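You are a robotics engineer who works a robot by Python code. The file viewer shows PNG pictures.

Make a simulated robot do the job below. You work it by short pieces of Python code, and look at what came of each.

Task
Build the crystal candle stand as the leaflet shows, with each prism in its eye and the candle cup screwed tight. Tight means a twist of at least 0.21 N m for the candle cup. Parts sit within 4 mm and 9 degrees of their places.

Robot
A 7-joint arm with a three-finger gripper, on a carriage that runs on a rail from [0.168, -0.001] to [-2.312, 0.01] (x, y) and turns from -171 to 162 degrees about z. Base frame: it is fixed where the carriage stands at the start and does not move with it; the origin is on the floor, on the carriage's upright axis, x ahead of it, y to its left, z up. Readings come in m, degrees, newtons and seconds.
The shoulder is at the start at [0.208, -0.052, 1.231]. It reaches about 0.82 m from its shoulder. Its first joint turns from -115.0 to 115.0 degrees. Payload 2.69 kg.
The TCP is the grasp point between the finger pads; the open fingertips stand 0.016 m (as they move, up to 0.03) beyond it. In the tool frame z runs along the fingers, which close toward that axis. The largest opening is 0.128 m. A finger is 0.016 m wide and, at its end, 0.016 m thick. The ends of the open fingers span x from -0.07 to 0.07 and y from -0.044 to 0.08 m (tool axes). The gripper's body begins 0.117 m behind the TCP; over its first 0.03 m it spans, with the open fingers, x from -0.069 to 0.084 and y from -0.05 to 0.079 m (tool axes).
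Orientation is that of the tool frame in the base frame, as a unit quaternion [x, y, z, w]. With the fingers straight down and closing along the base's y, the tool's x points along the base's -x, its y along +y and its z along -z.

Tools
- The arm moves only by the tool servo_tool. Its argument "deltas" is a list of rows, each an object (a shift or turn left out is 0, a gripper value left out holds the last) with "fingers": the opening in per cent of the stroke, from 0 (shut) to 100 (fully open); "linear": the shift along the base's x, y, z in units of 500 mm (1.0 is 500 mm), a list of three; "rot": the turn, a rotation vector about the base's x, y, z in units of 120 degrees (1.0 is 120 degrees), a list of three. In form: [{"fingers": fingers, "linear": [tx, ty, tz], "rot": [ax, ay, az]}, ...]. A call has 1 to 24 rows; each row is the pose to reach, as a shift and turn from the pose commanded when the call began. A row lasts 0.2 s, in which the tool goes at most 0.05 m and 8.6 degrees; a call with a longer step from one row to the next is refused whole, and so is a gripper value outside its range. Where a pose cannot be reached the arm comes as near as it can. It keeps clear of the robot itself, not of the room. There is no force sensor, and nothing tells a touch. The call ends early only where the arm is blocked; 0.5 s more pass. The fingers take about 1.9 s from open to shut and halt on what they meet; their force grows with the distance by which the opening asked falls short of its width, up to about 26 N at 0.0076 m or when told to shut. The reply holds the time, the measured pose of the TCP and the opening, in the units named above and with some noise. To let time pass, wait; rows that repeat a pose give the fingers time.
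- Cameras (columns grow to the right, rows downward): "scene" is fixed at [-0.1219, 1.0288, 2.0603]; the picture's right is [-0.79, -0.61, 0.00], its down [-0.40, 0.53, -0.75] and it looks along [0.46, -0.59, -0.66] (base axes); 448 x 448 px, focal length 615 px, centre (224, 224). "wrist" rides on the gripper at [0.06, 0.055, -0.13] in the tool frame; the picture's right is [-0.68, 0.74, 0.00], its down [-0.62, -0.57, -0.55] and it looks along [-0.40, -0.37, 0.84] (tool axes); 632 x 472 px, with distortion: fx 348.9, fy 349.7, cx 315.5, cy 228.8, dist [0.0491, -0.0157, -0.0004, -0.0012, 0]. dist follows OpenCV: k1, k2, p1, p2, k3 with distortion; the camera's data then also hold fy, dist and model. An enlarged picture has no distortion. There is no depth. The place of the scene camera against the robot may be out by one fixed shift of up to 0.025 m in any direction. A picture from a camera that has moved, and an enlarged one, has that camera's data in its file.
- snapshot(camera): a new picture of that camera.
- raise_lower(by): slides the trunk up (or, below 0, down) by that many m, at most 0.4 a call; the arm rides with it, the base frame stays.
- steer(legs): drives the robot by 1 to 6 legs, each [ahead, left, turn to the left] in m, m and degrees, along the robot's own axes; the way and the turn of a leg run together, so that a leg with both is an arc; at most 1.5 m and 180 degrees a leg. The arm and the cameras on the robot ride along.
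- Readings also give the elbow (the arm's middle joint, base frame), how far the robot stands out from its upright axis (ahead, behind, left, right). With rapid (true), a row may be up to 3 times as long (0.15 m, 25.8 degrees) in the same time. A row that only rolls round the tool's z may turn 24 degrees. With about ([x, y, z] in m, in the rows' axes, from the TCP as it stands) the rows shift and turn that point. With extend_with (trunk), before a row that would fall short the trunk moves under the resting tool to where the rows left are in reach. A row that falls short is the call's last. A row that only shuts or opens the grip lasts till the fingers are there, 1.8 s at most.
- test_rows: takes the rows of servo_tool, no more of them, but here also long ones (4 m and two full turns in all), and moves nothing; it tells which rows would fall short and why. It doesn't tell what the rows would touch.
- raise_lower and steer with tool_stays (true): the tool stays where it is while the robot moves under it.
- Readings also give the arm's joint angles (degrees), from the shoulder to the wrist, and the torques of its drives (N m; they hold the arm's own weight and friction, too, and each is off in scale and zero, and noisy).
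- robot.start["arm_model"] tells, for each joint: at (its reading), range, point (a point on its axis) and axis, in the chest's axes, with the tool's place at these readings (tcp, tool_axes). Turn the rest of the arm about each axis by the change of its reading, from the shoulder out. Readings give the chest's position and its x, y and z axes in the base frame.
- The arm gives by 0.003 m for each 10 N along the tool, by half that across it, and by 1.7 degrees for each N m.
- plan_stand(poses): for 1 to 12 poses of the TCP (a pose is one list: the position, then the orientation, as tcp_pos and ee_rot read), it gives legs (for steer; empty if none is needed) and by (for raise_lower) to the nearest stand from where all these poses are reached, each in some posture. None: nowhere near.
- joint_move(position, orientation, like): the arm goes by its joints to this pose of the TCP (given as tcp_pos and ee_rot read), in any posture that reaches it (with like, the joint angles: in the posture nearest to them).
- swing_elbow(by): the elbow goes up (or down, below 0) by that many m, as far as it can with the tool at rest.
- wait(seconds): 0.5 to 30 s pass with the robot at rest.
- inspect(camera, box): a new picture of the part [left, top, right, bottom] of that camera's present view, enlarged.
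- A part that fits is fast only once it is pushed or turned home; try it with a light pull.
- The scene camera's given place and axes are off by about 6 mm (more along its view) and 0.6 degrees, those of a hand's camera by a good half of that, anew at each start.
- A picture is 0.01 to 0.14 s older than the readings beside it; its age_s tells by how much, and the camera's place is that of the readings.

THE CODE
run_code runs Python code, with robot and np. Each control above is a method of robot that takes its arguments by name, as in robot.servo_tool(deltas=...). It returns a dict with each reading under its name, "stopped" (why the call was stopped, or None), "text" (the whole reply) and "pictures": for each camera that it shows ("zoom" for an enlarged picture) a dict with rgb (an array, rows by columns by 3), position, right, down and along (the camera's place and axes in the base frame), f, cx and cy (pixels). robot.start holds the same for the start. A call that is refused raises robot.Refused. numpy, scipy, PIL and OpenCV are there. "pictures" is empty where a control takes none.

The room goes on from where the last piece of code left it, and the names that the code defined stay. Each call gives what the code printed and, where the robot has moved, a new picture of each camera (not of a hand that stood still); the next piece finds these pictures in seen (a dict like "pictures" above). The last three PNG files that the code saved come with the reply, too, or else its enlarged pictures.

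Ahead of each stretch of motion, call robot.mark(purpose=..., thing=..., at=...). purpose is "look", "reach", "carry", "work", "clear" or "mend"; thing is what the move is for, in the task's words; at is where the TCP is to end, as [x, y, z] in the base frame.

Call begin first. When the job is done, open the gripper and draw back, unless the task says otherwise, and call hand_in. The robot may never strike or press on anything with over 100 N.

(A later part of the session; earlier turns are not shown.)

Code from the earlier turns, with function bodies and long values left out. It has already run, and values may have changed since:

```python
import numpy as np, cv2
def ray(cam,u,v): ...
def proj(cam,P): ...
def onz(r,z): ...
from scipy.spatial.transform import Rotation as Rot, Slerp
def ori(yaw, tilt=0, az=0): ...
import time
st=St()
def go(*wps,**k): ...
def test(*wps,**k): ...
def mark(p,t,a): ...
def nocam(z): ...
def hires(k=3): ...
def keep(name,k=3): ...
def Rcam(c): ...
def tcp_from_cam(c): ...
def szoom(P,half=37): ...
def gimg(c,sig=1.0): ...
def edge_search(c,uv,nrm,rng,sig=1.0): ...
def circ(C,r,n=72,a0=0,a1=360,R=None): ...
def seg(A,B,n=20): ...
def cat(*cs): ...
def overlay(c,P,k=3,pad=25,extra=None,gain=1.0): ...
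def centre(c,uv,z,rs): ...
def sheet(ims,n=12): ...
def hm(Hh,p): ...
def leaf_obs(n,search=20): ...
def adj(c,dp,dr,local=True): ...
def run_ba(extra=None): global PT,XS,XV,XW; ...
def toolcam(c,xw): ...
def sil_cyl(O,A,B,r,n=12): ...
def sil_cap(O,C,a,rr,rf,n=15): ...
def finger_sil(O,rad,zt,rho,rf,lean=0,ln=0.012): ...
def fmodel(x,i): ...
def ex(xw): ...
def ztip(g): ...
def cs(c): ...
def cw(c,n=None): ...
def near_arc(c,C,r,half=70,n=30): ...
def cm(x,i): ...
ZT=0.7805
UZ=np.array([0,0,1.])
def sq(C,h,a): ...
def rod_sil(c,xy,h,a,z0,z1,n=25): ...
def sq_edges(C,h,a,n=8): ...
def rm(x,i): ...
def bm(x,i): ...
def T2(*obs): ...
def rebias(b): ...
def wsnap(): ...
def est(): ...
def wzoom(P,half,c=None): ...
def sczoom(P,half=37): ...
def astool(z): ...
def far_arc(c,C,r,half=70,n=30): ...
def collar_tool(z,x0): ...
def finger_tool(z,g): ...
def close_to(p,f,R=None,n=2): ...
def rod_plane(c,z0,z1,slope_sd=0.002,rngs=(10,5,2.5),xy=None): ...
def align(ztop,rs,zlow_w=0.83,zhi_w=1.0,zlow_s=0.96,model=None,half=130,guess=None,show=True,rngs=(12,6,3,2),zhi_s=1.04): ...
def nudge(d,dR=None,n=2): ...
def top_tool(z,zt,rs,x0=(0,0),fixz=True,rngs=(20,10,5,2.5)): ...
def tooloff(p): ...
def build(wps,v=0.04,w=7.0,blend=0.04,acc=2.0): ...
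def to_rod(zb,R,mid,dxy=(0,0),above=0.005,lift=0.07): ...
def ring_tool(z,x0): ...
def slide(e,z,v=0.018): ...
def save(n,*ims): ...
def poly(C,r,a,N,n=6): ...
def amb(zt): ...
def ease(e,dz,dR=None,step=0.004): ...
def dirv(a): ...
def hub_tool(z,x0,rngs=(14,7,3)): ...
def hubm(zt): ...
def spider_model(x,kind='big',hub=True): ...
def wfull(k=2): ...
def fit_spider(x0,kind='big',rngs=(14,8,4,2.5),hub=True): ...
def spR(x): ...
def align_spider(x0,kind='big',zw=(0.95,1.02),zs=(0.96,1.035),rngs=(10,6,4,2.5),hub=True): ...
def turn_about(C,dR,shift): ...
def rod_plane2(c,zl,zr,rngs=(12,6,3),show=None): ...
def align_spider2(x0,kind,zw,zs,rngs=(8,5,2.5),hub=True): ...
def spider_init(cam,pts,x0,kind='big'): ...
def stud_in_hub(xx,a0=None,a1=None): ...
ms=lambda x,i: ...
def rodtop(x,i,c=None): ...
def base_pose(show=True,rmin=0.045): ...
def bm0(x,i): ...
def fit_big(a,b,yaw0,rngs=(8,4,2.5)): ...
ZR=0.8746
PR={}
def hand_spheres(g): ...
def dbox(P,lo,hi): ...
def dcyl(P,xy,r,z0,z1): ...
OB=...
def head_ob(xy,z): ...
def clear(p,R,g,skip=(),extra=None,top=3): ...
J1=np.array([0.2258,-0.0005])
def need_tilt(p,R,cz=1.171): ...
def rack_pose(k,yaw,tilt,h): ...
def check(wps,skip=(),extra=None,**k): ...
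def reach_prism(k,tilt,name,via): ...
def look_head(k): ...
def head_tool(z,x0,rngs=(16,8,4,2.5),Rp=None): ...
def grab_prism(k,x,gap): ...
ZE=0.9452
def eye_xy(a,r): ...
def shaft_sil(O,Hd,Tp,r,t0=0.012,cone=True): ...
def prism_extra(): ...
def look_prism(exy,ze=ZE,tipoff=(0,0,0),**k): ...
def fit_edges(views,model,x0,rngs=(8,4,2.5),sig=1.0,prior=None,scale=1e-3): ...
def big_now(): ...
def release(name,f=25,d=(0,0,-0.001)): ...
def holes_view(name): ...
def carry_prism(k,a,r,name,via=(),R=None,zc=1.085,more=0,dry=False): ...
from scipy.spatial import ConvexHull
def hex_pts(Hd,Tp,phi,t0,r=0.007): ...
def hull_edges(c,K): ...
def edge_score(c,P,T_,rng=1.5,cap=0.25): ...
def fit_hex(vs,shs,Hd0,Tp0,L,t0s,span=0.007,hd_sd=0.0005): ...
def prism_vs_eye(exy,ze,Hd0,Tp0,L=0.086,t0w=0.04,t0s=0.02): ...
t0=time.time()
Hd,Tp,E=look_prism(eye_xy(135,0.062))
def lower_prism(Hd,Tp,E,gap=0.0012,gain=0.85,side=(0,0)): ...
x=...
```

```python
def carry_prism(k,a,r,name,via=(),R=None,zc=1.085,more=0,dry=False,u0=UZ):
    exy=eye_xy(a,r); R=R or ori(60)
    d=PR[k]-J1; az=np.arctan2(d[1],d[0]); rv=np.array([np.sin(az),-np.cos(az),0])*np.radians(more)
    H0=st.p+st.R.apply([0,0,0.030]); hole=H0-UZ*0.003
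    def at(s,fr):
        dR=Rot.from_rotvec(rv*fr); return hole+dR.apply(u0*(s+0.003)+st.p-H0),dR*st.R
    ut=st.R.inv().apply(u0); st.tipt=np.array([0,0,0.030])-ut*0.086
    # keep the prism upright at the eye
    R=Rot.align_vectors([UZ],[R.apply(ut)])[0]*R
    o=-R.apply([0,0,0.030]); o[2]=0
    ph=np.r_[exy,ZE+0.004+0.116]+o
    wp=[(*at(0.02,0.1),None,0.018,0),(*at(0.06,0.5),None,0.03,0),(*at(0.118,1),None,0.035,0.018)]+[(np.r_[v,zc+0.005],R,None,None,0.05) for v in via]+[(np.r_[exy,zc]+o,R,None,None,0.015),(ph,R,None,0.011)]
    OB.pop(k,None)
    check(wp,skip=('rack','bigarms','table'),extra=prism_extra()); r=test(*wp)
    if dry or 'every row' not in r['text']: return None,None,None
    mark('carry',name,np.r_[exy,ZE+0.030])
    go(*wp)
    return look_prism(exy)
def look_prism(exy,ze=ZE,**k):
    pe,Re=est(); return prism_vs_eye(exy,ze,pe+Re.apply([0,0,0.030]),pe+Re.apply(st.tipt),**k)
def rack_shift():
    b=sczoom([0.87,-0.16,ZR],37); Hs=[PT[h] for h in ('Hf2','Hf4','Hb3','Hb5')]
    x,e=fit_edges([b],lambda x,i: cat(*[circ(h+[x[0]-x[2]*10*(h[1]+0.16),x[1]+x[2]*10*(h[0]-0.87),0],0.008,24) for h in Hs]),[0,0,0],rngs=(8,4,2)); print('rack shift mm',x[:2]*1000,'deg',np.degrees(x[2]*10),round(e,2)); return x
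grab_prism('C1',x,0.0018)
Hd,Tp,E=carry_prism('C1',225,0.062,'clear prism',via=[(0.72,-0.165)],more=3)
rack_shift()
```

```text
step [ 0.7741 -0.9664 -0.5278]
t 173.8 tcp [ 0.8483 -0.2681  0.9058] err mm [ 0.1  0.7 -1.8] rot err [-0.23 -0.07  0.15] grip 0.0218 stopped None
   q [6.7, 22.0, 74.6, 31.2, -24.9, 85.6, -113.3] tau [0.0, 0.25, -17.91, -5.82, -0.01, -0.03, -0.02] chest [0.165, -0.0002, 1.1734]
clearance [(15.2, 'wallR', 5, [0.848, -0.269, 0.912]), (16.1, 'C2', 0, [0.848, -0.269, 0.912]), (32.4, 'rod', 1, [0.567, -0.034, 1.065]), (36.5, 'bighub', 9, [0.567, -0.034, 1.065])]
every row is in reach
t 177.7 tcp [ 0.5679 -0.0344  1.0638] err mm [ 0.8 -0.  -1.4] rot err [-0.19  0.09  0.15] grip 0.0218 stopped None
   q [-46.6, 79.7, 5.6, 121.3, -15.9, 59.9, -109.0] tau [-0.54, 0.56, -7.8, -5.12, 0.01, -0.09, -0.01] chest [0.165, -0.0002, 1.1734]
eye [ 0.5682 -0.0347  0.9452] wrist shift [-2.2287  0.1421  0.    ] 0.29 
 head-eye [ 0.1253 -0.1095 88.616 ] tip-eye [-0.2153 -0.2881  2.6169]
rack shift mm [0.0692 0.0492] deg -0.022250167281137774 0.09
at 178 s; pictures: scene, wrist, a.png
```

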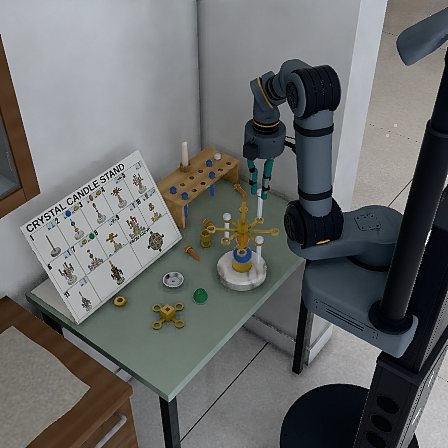

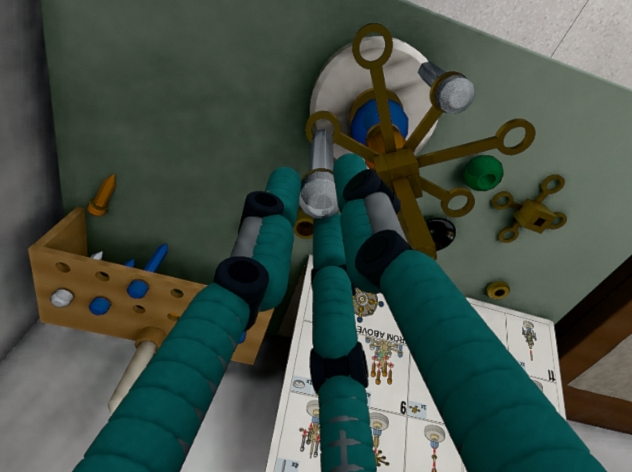

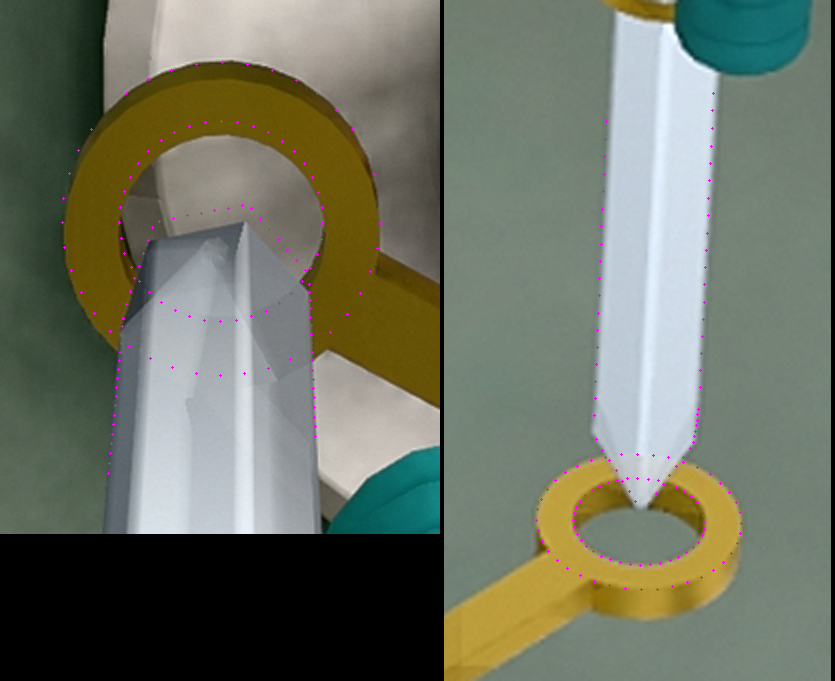

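```python
def prism_vs_eye(exy,ze,Hd0,Tp0,L=0.086,t0w=0.04,t0s=0.02):
    a=wzoom((Tp0*2+Hd0)/3,70); b=sczoom((Tp0*2+Hd0)/3,30); vs=[a,b]
    E=[]
    for c in vs:
        m=lambda x,i: cat(near_arc(c,np.array([x[0],x[1],ze]),0.008,80,40),near_arc(c,np.array([x[0],x[1],ze-0.005]),0.0125,80,40),far_arc(c,np.array([x[0],x[1],ze]),0.0125,90,30))
        _,dx,dy=max((edge_score(c,*m(exy+[dx,dy],0),2.0,0.4),dx,dy) for dx in np.arange(-0.003,0.0031,0.0004) for dy in np.arange(-0.003,0.0031,0.0004))
        x,e1=fit_edges([c],m,exy+[dx,dy],rngs=(4,2.5)); E.append(np.r_[x,ze])
    sh=E[0]-E[1]
    (Hd,Tp),e2,Ps=fit_hex(vs,[sh,0*sh],Hd0-sh,Tp0-sh,L,(t0w,t0s))
    print('eye',E[1],'wrist shift',sh*1000,round(e2,2),'\n head-eye',(Hd-E[1])*1000,'tip-eye',(Tp-E[1])*1000)
    save('a.png',*[overlay(vs[i],np.vstack([Ps[i],circ(E[i],0.008,40)[0],circ(E[i],0.0125,40)[0]]),2+i,pad=30,gain=1.4) for i in (0,1)])
    return Hd,Tp,E[1]
BIGYAW=lower_prism(Hd,Tp,E,side=dirv(350)[:2]*0.0015)
import shutil; shutil.copy('a.png','b.png')
release('clear prism',d=(0,0,-0.0005))
OB['E225']=head_ob(eye_xy(225,0.062),ZE)
x=reach_prism('C2',9,'clear prism',[(st.p+[0,0,0.045],None,25,0.025,0.02),([0.74,-0.18,1.02],None,25,None,0.08)])
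```

```text
t 179.8 tcp [ 0.5679 -0.0337  0.9795] err mm [-0.6  0.8  1.7] rot err [-0.19  0.09  0.15] grip 0.0218 stopped None
   q [-50.2, 83.6, 17.6, 128.6, -9.2, 37.0, -102.7] tau [-0.51, 0.58, -8.69, -3.68, 0.07, -0.13, -0.04] chest [0.1658, -0.0006, 1.1707]
tcp [ 0.5678 -0.0335  0.9781] over eye [-0.3935  1.185  32.9355]
big hub [0.5799 0.0261] yaw 34.06 0.19
t 180.5 tcp [ 0.567  -0.0347  0.9777] err mm [-1.5 -0.2  0.4] rot err [-0.19  0.09  0.15] grip 0.0317 stopped None
   q [-50.3, 83.6, 17.9, 128.7, -9.1, 36.6, -102.6] tau [-0.15, 0.38, -9.1, -3.89, -0.01, -0.02, -0.03] chest [0.1659, -0.0006, 1.1707]
clearance [(1.8, 'rack', 0, [0.89, -0.267, 0.91]), (4.3, 'E225', 0, [0.569, -0.035, 0.983]), (7.2, 'bigarms', 0, [0.569, -0.035, 0.983]), (18.4, 'B2', 0, [0.89, -0.267, 0.91])]
t 184.4 tcp [ 0.889  -0.2684  0.9099] err mm [-1.2 -1.4 -0.3] rot err [ 0.09 -0.01  0.08] grip 0.0317 stopped None
   q [9.9, 16.4, 74.5, 30.6, -21.2, 77.9, -108.2] tau [-0.63, 0.77, -18.43, -5.67, 0.04, -0.29, 0.0] chest [0.1645, -0.0007, 1.1716]
head expected [-1.2843  0.3851 34.7101] seen [-0.5648  0.5604 34.7101] 0.53
at 184 s; pictures: scene, wrist, b.png, a.png
```

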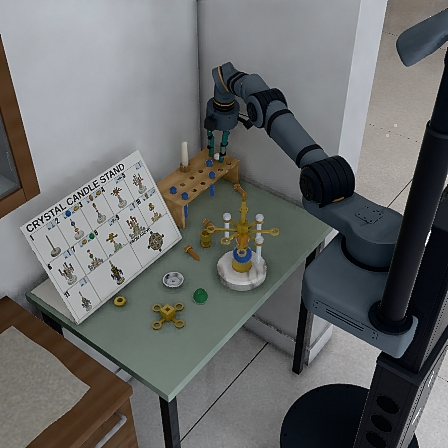

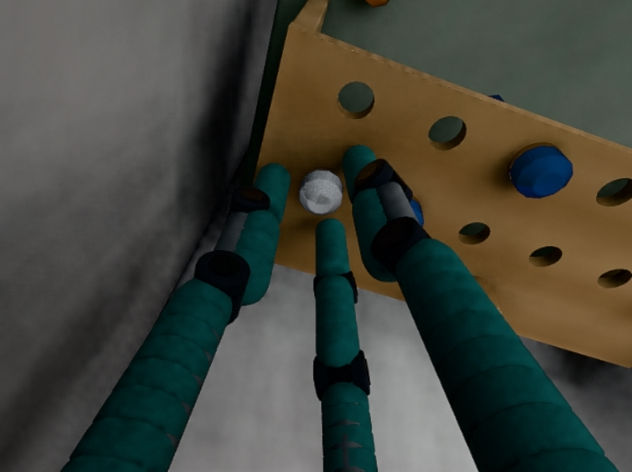

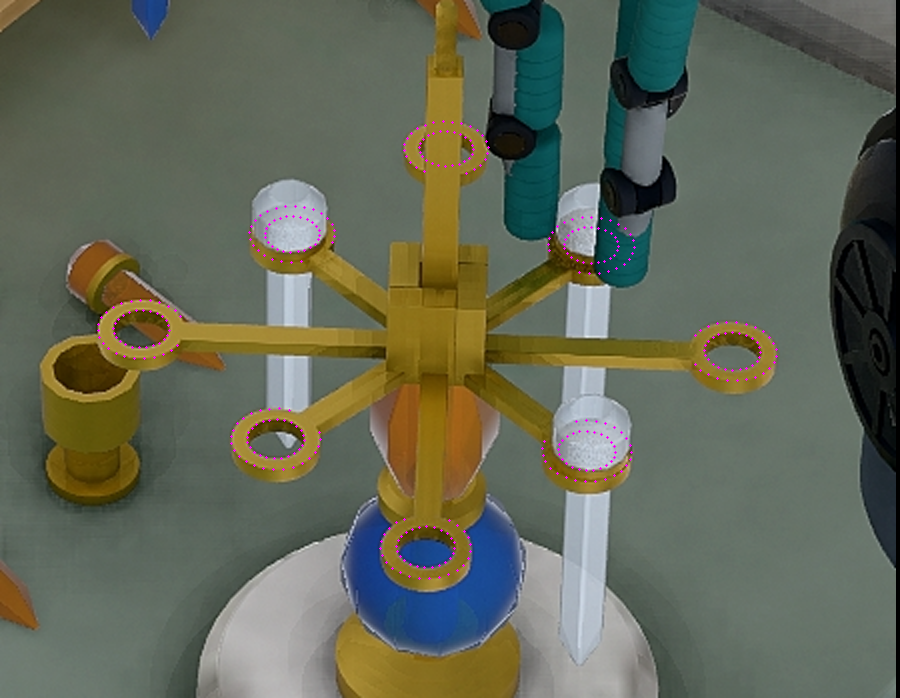

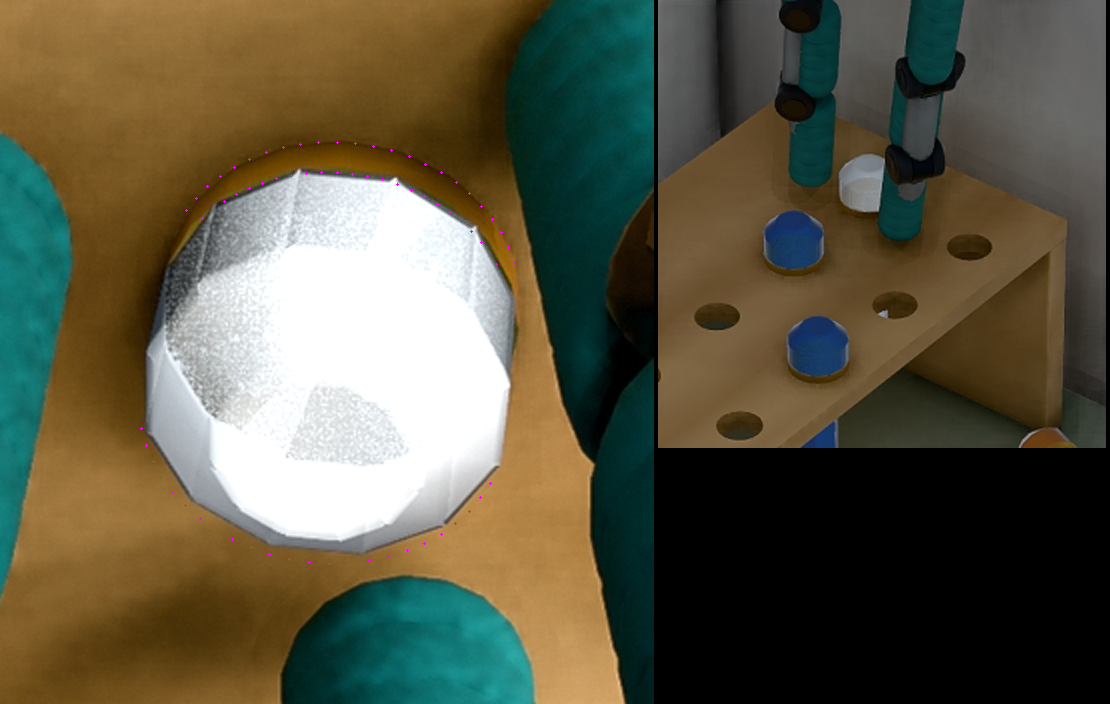

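```python
grab_prism('C2',x,0.0048)
x=look_head('C2')
```

```text
step [ 1.4449  0.3979 -1.0292]
t 185.5 tcp [ 0.8908 -0.2688  0.9086] err mm [-0.9 -2.2 -0.6] rot err [-0.   -0.07  0.08] grip 0.0222 stopped None
   q [10.8, 15.1, 75.2, 29.4, -21.5, 78.5, -108.0] tau [-0.34, 0.38, -18.26, -5.83, 0.07, -0.21, -0.06] chest [0.1645, -0.0007, 1.1716]
head expected [-0.1221  2.3209 33.966 ] seen [ 0.1952  2.0498 33.966 ] 0.4
at 186 s; pictures: scene, wrist, a.png
```

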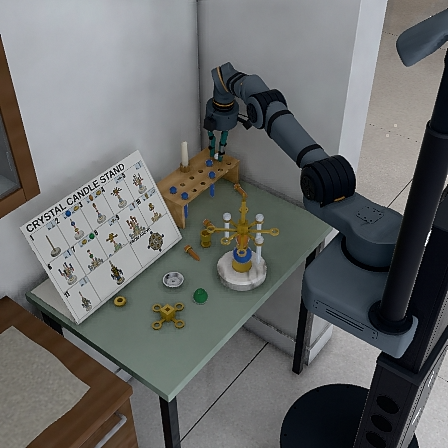

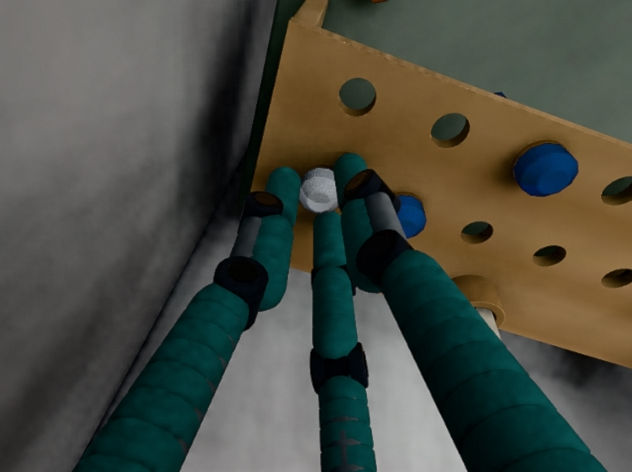

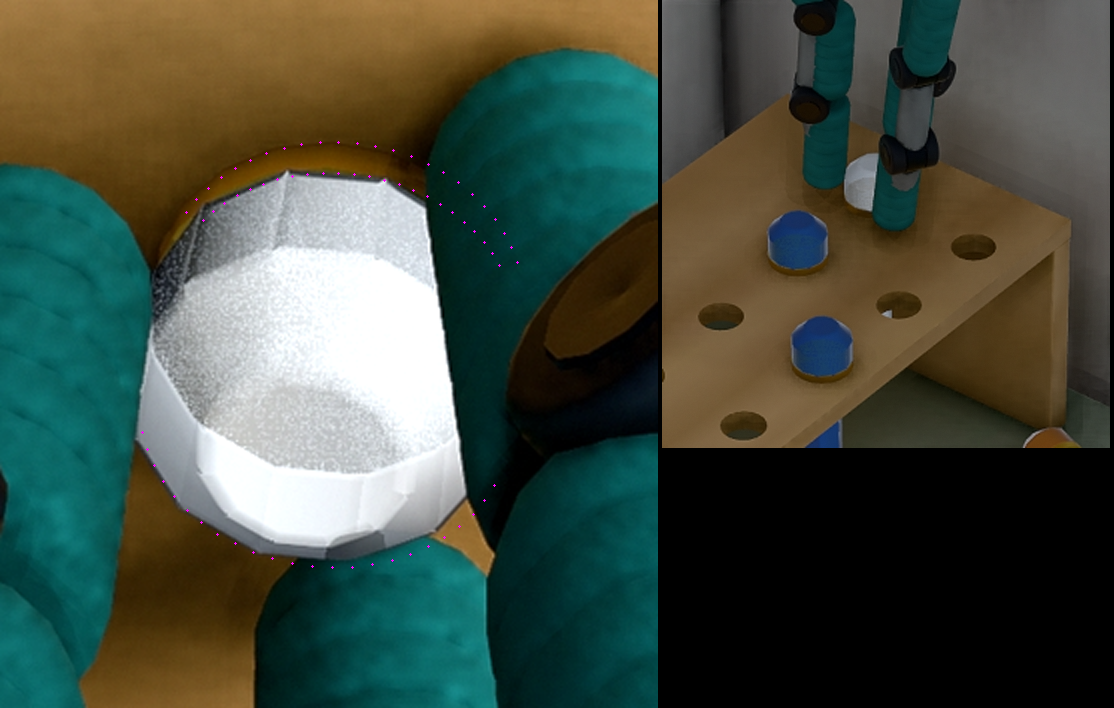

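```python
def carry_prism(k,a,r,name,via=(),R=None,zc=1.085,more=0,dry=False,u0=UZ,ht=None):
    exy=eye_xy(a,r); R=R or ori(60); ht=np.array([0,0,0.030]) if ht is None else np.array(ht); st.headt=ht
    d=PR[k]-J1; az=np.arctan2(d[1],d[0]); rv=np.array([np.sin(az),-np.cos(az),0])*np.radians(more)
    H0=st.p+st.R.apply(ht); hole=H0-UZ*0.003
    def at(s,fr):
        dR=Rot.from_rotvec(rv*fr); return hole+dR.apply(u0*(s+0.003)+st.p-H0),dR*st.R
    ut=st.R.inv().apply(u0); st.tipt=ht-ut*0.086
    R=Rot.align_vectors([UZ],[R.apply(ut)])[0]*R
    o=-R.apply(ht); ph=np.r_[exy,ZE+0.005+0.086]+o; zc+=o[2]-0.03; o[2]=0
    wp=[(*at(0.02,0.1),None,0.018,0),(*at(0.06,0.5),None,0.03,0),(*at(0.118,1),None,0.035,0.018)]+[(np.r_[v,zc+0.005],R,None,None,0.05) for v in via]+[(np.r_[exy,zc]+o,R,None,None,0.015),(ph,R,None,0.011)]
    OB.pop(k,None)
    check(wp,skip=('rack','bigarms','table'),extra=np.array([(*(ht-ut*s),0.007,9) for s in np.arange(0.01,0.08,0.008)])); r=test(*wp)
    if dry or 'every row' not in r['text']: return None,None,None
    mark('carry',name,np.r_[exy,ZE+0.030])
    go(*wp)
    return look_prism(exy)
def look_prism(exy,ze=ZE,**k):
    pe,Re=est(); return prism_vs_eye(exy,ze,pe+Re.apply(st.headt),pe+Re.apply(st.tipt),**k)
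Hd,Tp,E=carry_prism('C2',45,0.062,'clear prism',via=[(0.76,-0.10),(0.655,0.07)],more=3,ht=[0,0.0015,0.034])
rack_shift()
```

```text
clearance [(19.5, 'B2', 0, [0.892, -0.267, 0.914]), (29.6, 'rod', 1, [0.588, 0.088, 1.07]), (29.9, 'wallR', 5, [0.892, -0.267, 0.914]), (35.0, 'bighub', 9, [0.588, 0.088, 1.07])]
every row is in reach
t 189.8 tcp [0.5882 0.0893 1.0708] err mm [0.3 1.1 0.8] rot err [ 0.01 -0.07 -0.08] grip 0.0222 stopped None
   q [-63.0, 71.6, 2.1, 124.2, -16.8, 52.3, -79.8] tau [-0.6, 0.73, -7.49, -5.15, -0.03, -0.36, -0.02] chest [0.1655, 0.0001, 1.1714]
eye [0.5915 0.0869 0.9452] wrist shift [0.4338 1.0475 0.    ] 0.34 
 head-eye [ 0.2599 -0.217  90.9094] tip-eye [0.6786 0.     4.9107]
rack shift mm [0.1781 0.0433] deg 0.05982052470964547 0.08
at 190 s; pictures: scene, wrist, a.png
```

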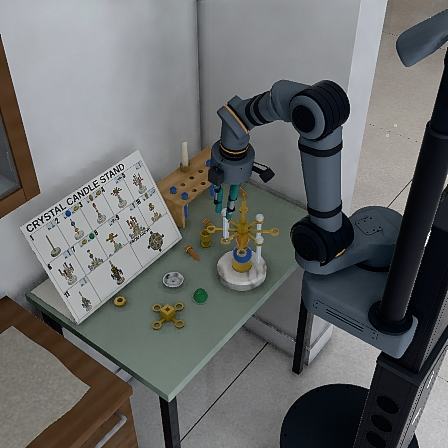

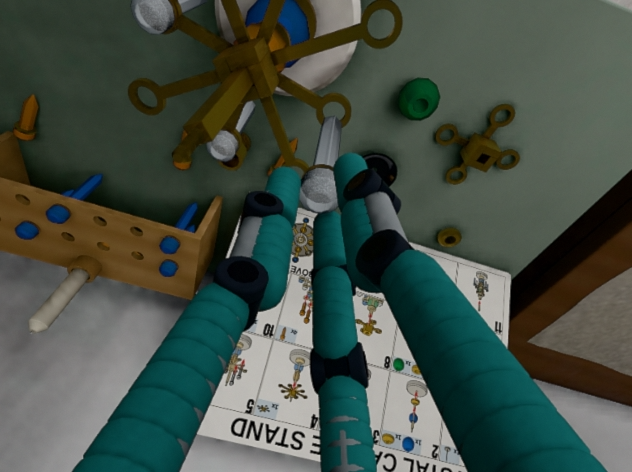

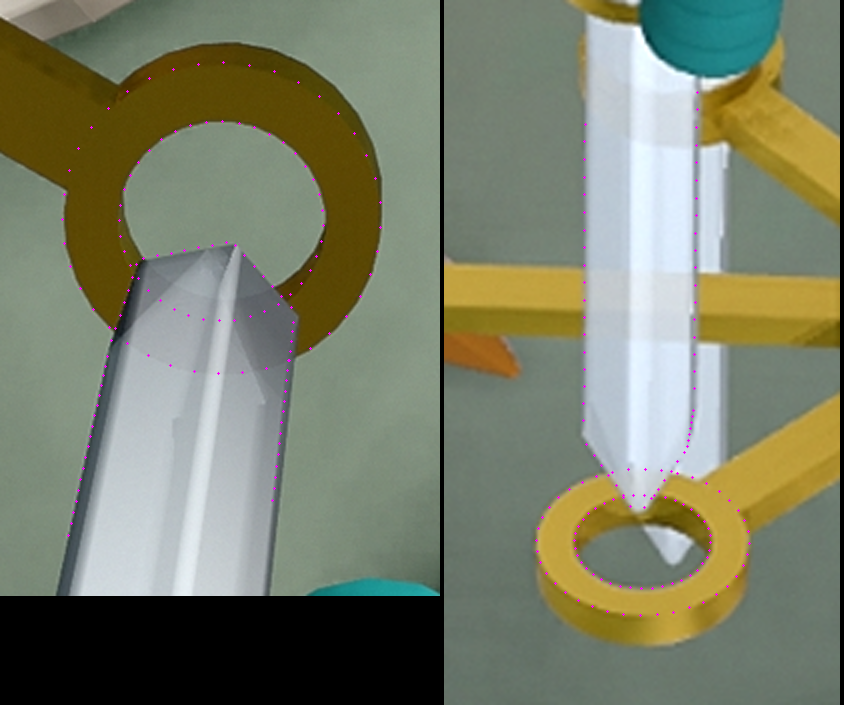

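```python
print(clear(st.p-[0,0,0.09],st.R,0.032,skip=('bigarms',)))
BIGYAW=lower_prism(Hd,Tp,E,side=dirv(169)[:2]*0.0025)
shutil.copy('a.png','b.png')
release('clear prism',d=(0,0,-0.0005))
OB['E45']=head_ob(eye_xy(45,0.062),ZE)
x=reach_prism('B3',0,'blue prism',[(st.p-st.R.apply(UZ)*0.045,None,25,0.025,0.02),([0.66,0.075,1.03],ori(60,4,-20),25,None,0.04),([0.78,-0.02,1.01],ori(60),25,None,0.06)])
```

```text
[(8.6, 'bighub', 1), (17.2, 'rod', 1), (48.7, 'E315', 0)]
t 191.7 tcp [0.5839 0.0886 0.981 ] err mm [-1.3 -0.3  0.7] rot err [ 0.01 -0.07 -0.08] grip 0.0222 stopped None
   q [-65.4, 74.4, 14.7, 134.6, -12.0, 25.3, -69.9] tau [-0.44, 0.45, -8.53, -3.87, -0.14, -0.08, 0.02] chest [0.1657, 0.0001, 1.1714]
tcp [0.5846 0.0883 0.9802] over eye [-6.9255  1.4305 35.039 ]
big hub [0.5795 0.0263] yaw 35.8 0.25
t 192.8 tcp [0.5852 0.0869 0.9798] err mm [-0. -2. -0.] rot err [ 0.01 -0.07 -0.08] grip 0.0319 stopped None
   q [-65.4, 74.5, 14.9, 134.6, -12.0, 25.1, -69.8] tau [-0.07, 0.46, -8.41, -4.12, -0.05, -0.22, -0.05] chest [0.1655, 0.0, 1.1714]
clearance [(3.2, 'rack', 0, [0.849, -0.049, 0.907]), (5.5, 'E45', 0, [0.584, 0.089, 0.986]), (6.4, 'bigarms', 0, [0.584, 0.089, 0.986]), (8.7, 'B4', 0, [0.849, -0.049, 0.907])]
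t 196.4 tcp [ 0.8478 -0.0482  0.9072] err mm [-1.6  0.3 -0.2] rot err [-0.2  -0.11 -0.25] grip 0.0319 stopped None
   q [-22.0, 35.1, 62.3, 57.4, -19.7, 70.7, -91.9] tau [-0.06, 0.44, -17.09, -5.24, 0.01, -0.05, -0.03] chest [0.1655, -0.0009, 1.1685]
head expected [ 0.4022 -1.1643 31.4396] seen [ 0.5953 -0.087  31.4396] 0.61
at 196 s; pictures: scene, wrist, b.png, a.png
```

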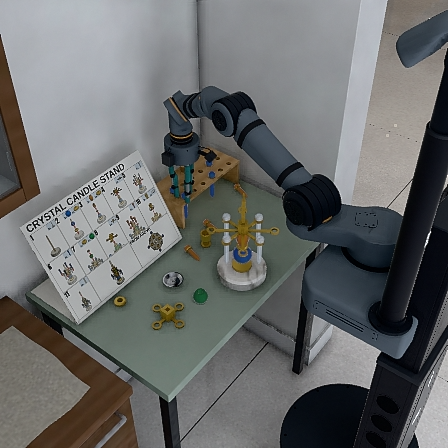

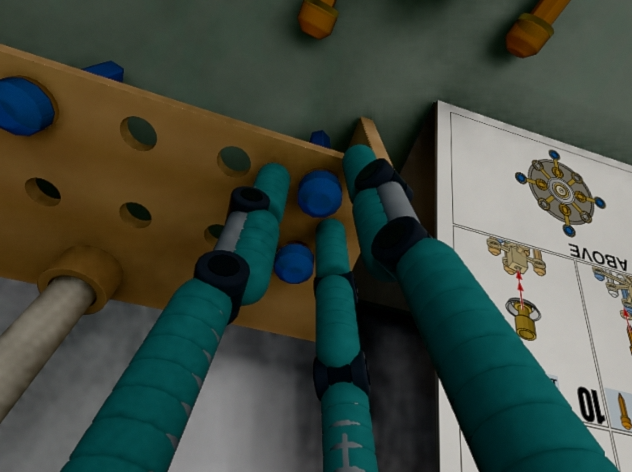

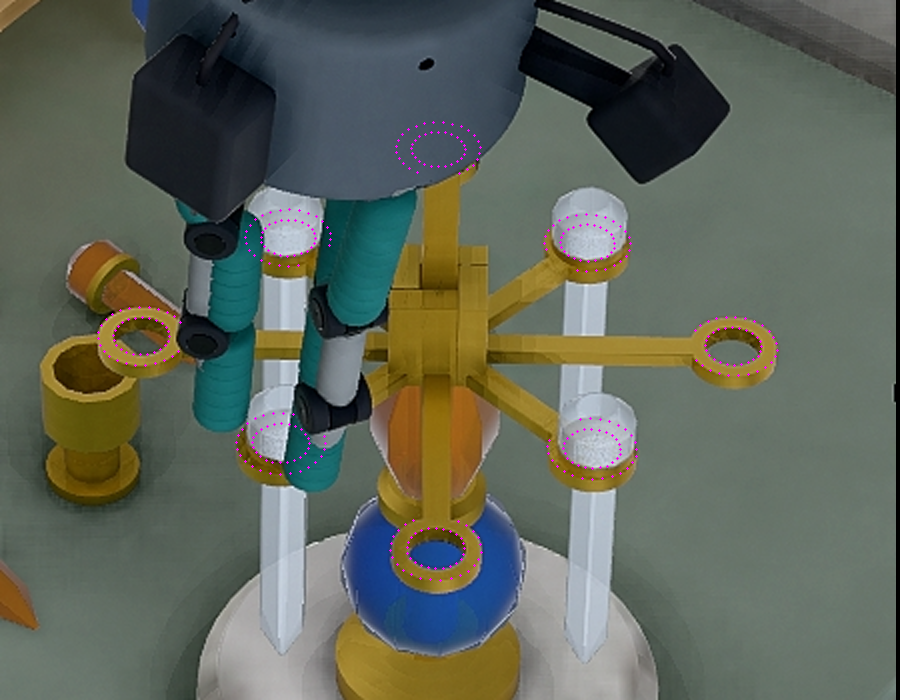

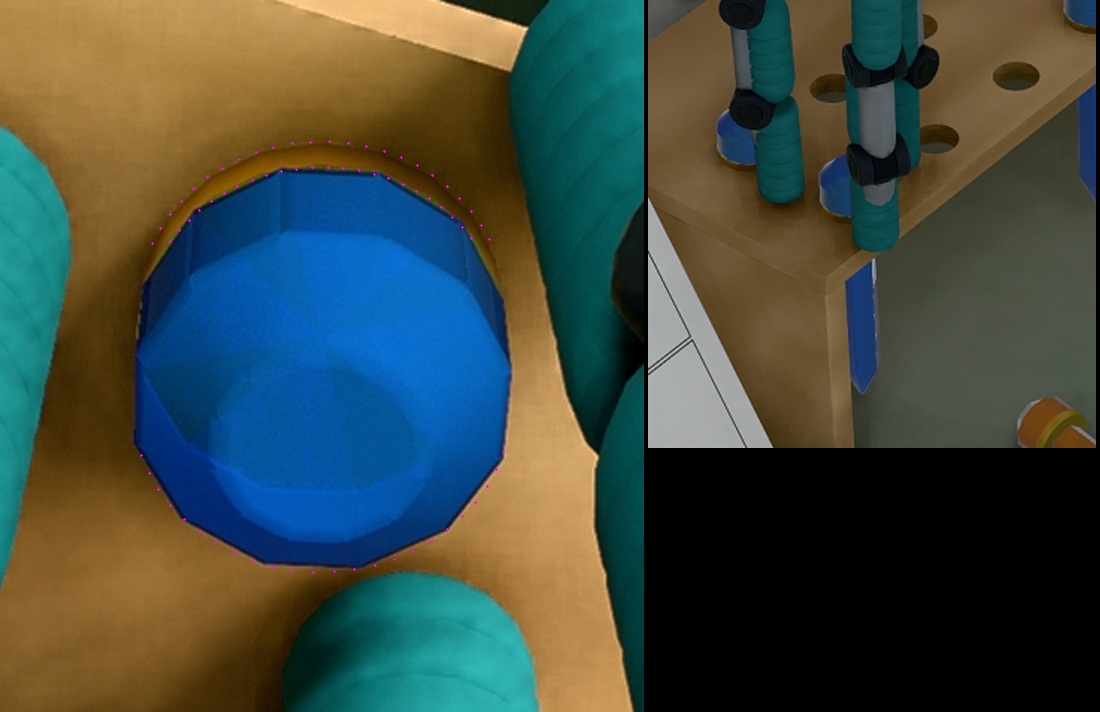

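```python
grab_prism('B3',x,0.0016)
Hd,Tp,E=carry_prism('B3',0,0.085,'blue prism',via=[(0.76,0.01)],ht=[0,0,0.0304])
```

```text
step [ 0.1009 -0.3993 -1.0341]
t 197.5 tcp [ 0.8485 -0.0489  0.9048] err mm [-1.   0.  -1.6] rot err [-0.24 -0.27 -0.25] grip 0.0215 stopped None
   q [-22.0, 35.1, 62.4, 57.4, -19.6, 70.5, -91.8] tau [0.09, 0.25, -16.98, -5.44, -0.03, 0.02, -0.03] chest [0.1654, -0.0008, 1.1685]
clearance [(16.6, 'B4', 0, [0.849, -0.049, 0.911]), (42.3, 'E45', 9, [0.649, 0.076, 1.067]), (42.6, 'E315', 9, [0.649, 0.076, 1.067]), (50.7, 'leaflet', 1, [0.849, -0.049, 0.911])]
every row is in reach
t 200.8 tcp [0.6485 0.0756 1.0668] err mm [-0.2 -0.2  0.2] rot err [-0.2  -0.11 -0.25] grip 0.0215 stopped None
   q [-46.5, 53.8, 13.5, 108.9, -18.6, 67.5, -85.0] tau [-0.56, 0.77, -9.68, -5.08, 0.06, -0.05, 0.0] chest [0.1651, 0.0002, 1.1705]
eye [0.6479 0.0767 0.9452] wrist shift [-0.5399  0.1975  0.    ] 0.52 
 head-eye [ 0.8572 -0.5066 91.468 ] tip-eye [-0.8091 -0.2886  5.4844]
at 201 s; pictures: scene, wrist, a.png
```

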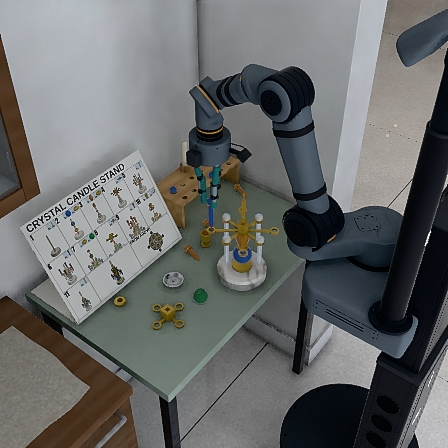

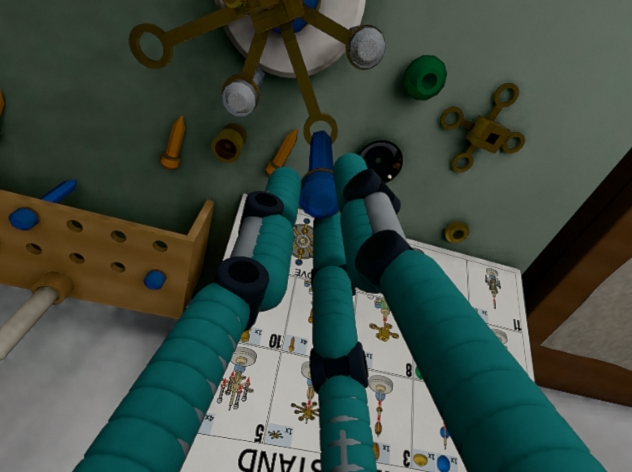

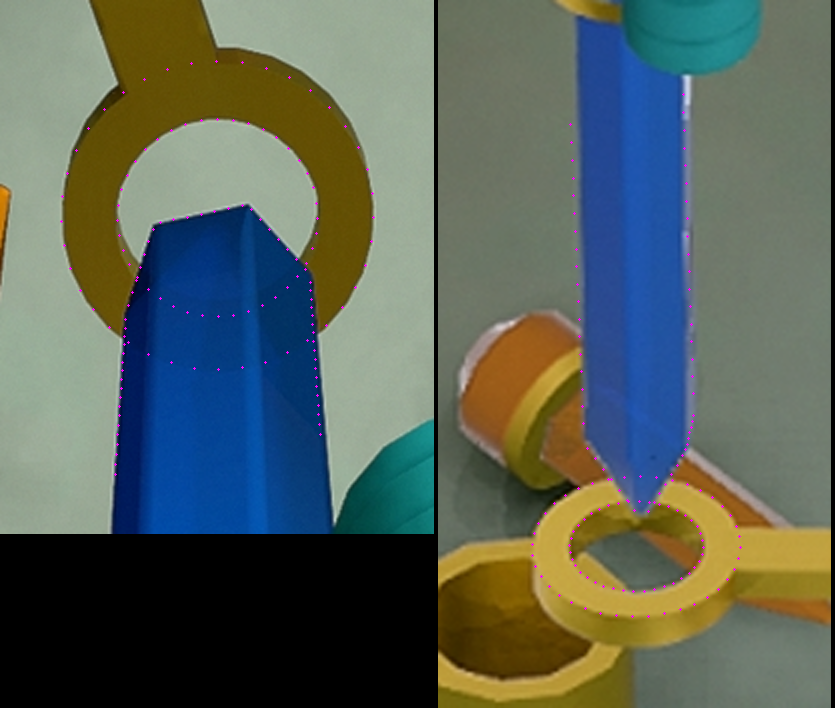

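```python
Hd=Hd-[0.0006,0.0003,0]
BIGYAW=lower_prism(Hd,Tp,E)
shutil.copy('a.png','b.png')
release('blue prism',d=(0,0,-0.0005))
OB['E0']=head_ob(eye_xy(0,0.085),ZE)
x=reach_prism('B1',0,'blue prism',[(st.p+[0,0,0.045],None,25,0.025,0.022),([0.77,-0.08,1.015],ori(60),25,None,0.07)])
```

```text
t 202.8 tcp [0.6483 0.075  0.9754] err mm [ 0.1 -1.7 -0.9] rot err [ 0.09 -0.23 -0.15] grip 0.0215 stopped None
   q [-49.6, 57.7, 24.2, 117.8, -11.5, 43.1, -78.4] tau [-0.44, 0.52, -10.53, -3.92, -0.09, 0.07, 0.01] chest [0.1649, 0.0001, 1.1706]
tcp [0.6489 0.0764 0.9758] over eye [ 1.0114 -0.2838 30.6262]
big hub [0.5797 0.0263] yaw 36.65 0.31
t 203.4 tcp [0.6484 0.075  0.9747] err mm [ 0.2 -1.7 -1.1] rot err [ 0.09 -0.23 -0.15] grip 0.0317 stopped None
   q [-49.6, 57.7, 24.3, 117.8, -11.5, 42.9, -78.3] tau [-0.03, 0.48, -10.2, -4.02, 0.01, -0.08, 0.0] chest [0.1652, 0.0001, 1.1705]
clearance [(3.2, 'rack', 0, [0.849, -0.18, 0.907]), (4.9, 'E0', 0, [0.648, 0.077, 0.982]), (6.5, 'bigarms', 0, [0.648, 0.077, 0.982]), (24.0, 'E315', 0, [0.648, 0.077, 1.0])]
t 207.1 tcp [ 0.851  -0.181   0.9091] err mm [ 2.3 -0.6  1.7] rot err [-0.21  0.14 -0.1 ] grip 0.0317 stopped None
   q [-1.8, 24.0, 66.5, 48.2, -21.9, 77.0, -103.2] tau [-0.64, 0.85, -17.28, -5.21, 0.07, -0.06, 0.01] chest [0.1656, -0.0005, 1.1709]
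head expected [ 0.4024  1.6682 33.5218] seen [ 0.1551  0.6062 33.5218] 0.42
at 207 s; pictures: scene, wrist, b.png, a.png
```

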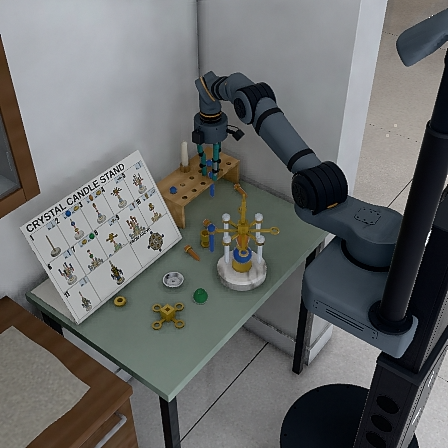

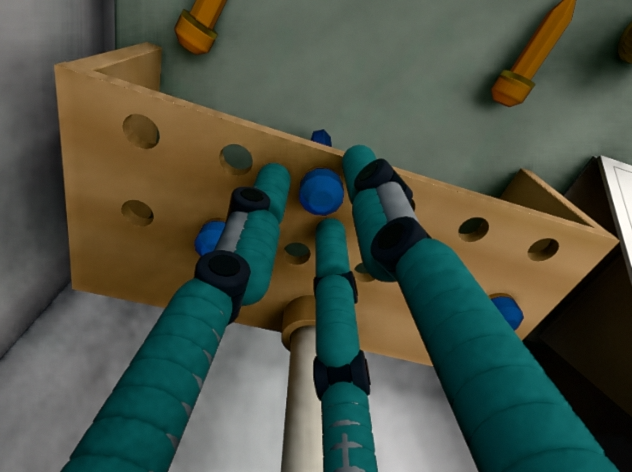

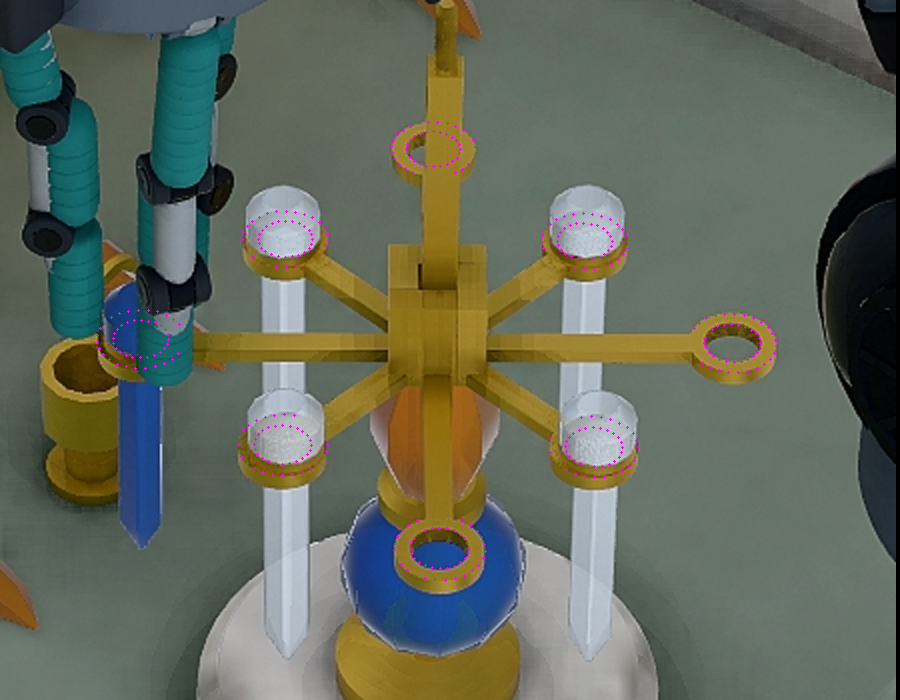

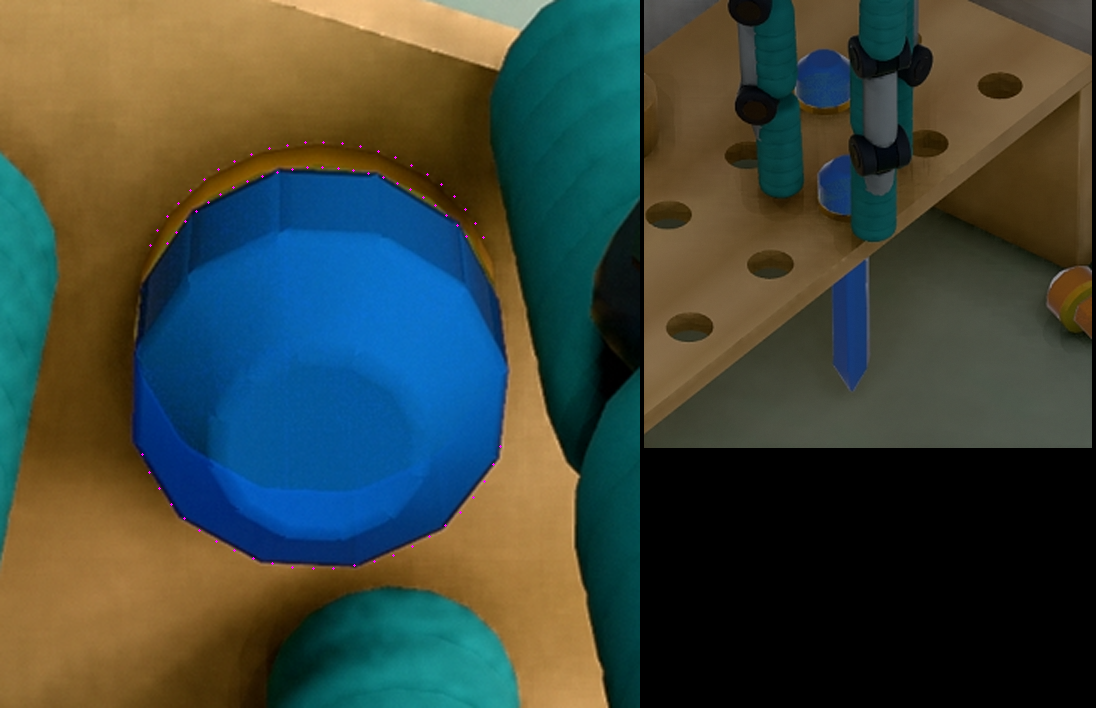

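```python
ims=[]
for yy in (-0.1805,-0.1367,-0.0926):
    P=np.array([0.8948,yy,ZR]); z=wzoom(P,52); u,v=proj(z,P)[0].astype(int); ims.append(np.clip(z['rgb'][max(v-120,0):v+120,max(u-120,0):u+120]*1.8,0,255).astype(np.uint8)); print(onz(ray(z,u,v-20),ZT+0.005))
save('b.png',*ims)
grab_prism('B1',x,0.0016)
Hd,Tp,E=carry_prism('B1',180,0.085,'blue prism',via=[(0.74,-0.135),(0.56,-0.06)],ht=[0,0,0.0304])
```

```text
[ 0.9578 -0.1673  0.7855]
[ 0.9576 -0.0999  0.7855]
[ 0.9577 -0.032   0.7855]
step [-0.2794  0.3286 -3.1163]
t 208.2 tcp [ 0.848  -0.1808  0.9053] err mm [-0.4 -0.7  1. ] rot err [-0.31  0.08 -0.1 ] grip 0.0216 stopped None
   q [-4.2, 27.1, 67.3, 47.4, -21.9, 77.0, -103.9] tau [0.02, 0.19, -17.01, -5.26, -0.05, 0.03, -0.06] chest [0.1645, -0.001, 1.1729]
clearance [(22.5, 'E225', 9, [0.548, -0.051, 1.089]), (37.2, 'B2', 0, [0.848, -0.18, 0.909]), (45.0, 'E135', 9, [0.512, -0.025, 1.067]), (45.5, 'candle', 1, [0.848, -0.18, 0.909])]
every row is in reach
t 212.1 tcp [ 0.5115 -0.025   1.067 ] err mm [-0.1 -0.4  0.4] rot err [-0.06  0.1  -0.16] grip 0.0216 stopped None
   q [-40.3, 77.6, -6.2, 133.5, -16.9, 61.7, -113.2] tau [-0.43, 0.17, -5.0, -4.83, -0.07, -0.08, 0.02] chest [0.1638, 0.0003, 1.1707]
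eye [ 0.5116 -0.0253  0.9452] wrist shift [ 0.8139 -0.5056  0.    ] 0.5 
 head-eye [-0.6056  0.8362 93.2469] tip-eye [-1.2149  0.8557  7.2491]
at 212 s; pictures: scene, wrist, b.png, a.png
```

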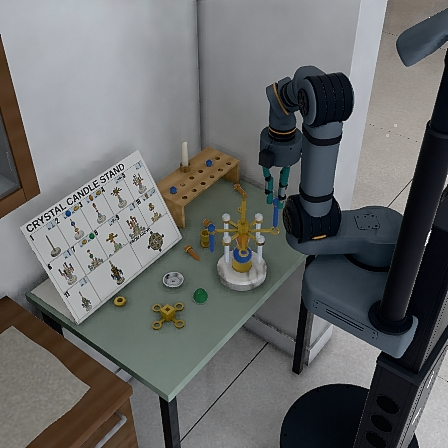

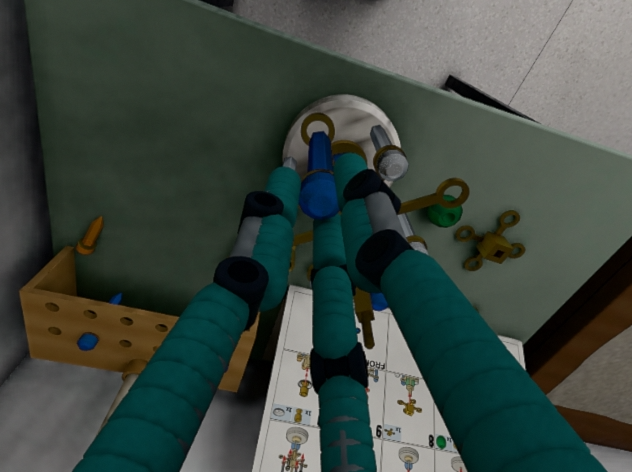

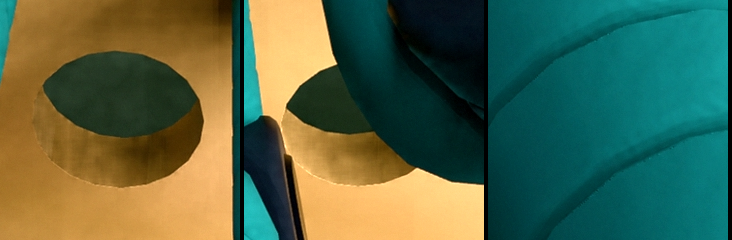

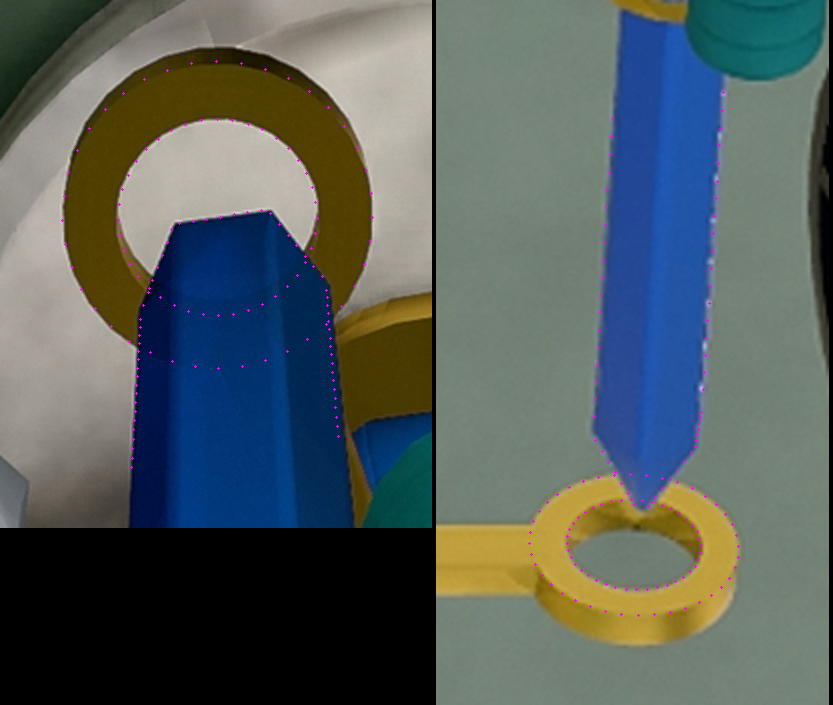

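```python
BIGYAW=lower_prism(Hd,Tp,E,gap=0.002)
shutil.copy('a.png','b.png')
release('blue prism',d=(0,0,-0.0005))
OB['E180']=head_ob(eye_xy(180,0.085),ZE)
x=reach_prism('B4',1,'blue prism',[(st.p+[0,0,0.05],None,25,0.025,0.022),([0.58,-0.06,1.035],ori(60),25,None,0.04),([0.78,-0.06,1.015],ori(60),25,None,0.07)])
```

```text
t 214.1 tcp [ 0.5118 -0.0255  0.9758] err mm [-0.3 -0.1  0.4] rot err [-0.26 -0.02 -0.1 ] grip 0.0216 stopped None
   q [-51.4, 90.0, 12.7, 138.6, -8.8, 33.2, -106.2] tau [-0.39, 0.77, -7.65, -3.26, 0.03, -0.01, -0.04] chest [0.1655, -0.0008, 1.1711]
tcp [ 0.5114 -0.025   0.9749] over eye [-0.2111  0.298  29.6788]
big hub [0.5794 0.0262] yaw 36.7 0.3
t 215.2 tcp [ 0.5114 -0.0249  0.9745] err mm [-0.7  0.5 -0.4] rot err [-0.26 -0.02 -0.1 ] grip 0.032 stopped None
   q [-53.8, 92.1, 13.8, 136.9, -9.0, 33.8, -106.2] tau [-0.04, 0.2, -7.92, -3.41, -0.09, 0.03, 0.01] chest [0.1655, -0.0007, 1.171]
clearance [(3.1, 'rack', 0, [0.895, -0.049, 0.908]), (4.8, 'E180', 0, [0.512, -0.025, 0.981]), (5.9, 'bigarms', 0, [0.512, -0.025, 0.981]), (33.0, 'leaflet', 3, [0.895, -0.049, 0.908])]
t 219.2 tcp [ 0.8948 -0.0462  0.9066] err mm [-0.2  2.6 -1.2] rot err [ 0.14 -0.03 -0.25] grip 0.032 stopped None
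   q [-11.4, 20.7, 72.6, 34.8, -24.3, 84.9, -93.4] tau [0.02, 0.5, -17.74, -5.88, -0.04, -0.11, -0.01] chest [0.1653, -0.0007, 1.1707]
head expected [ 1.9902 -0.962  31.2787] seen [ 1.7767 -0.9797 31.2787] 0.65
at 219 s; pictures: scene, wrist, b.png, a.png
```

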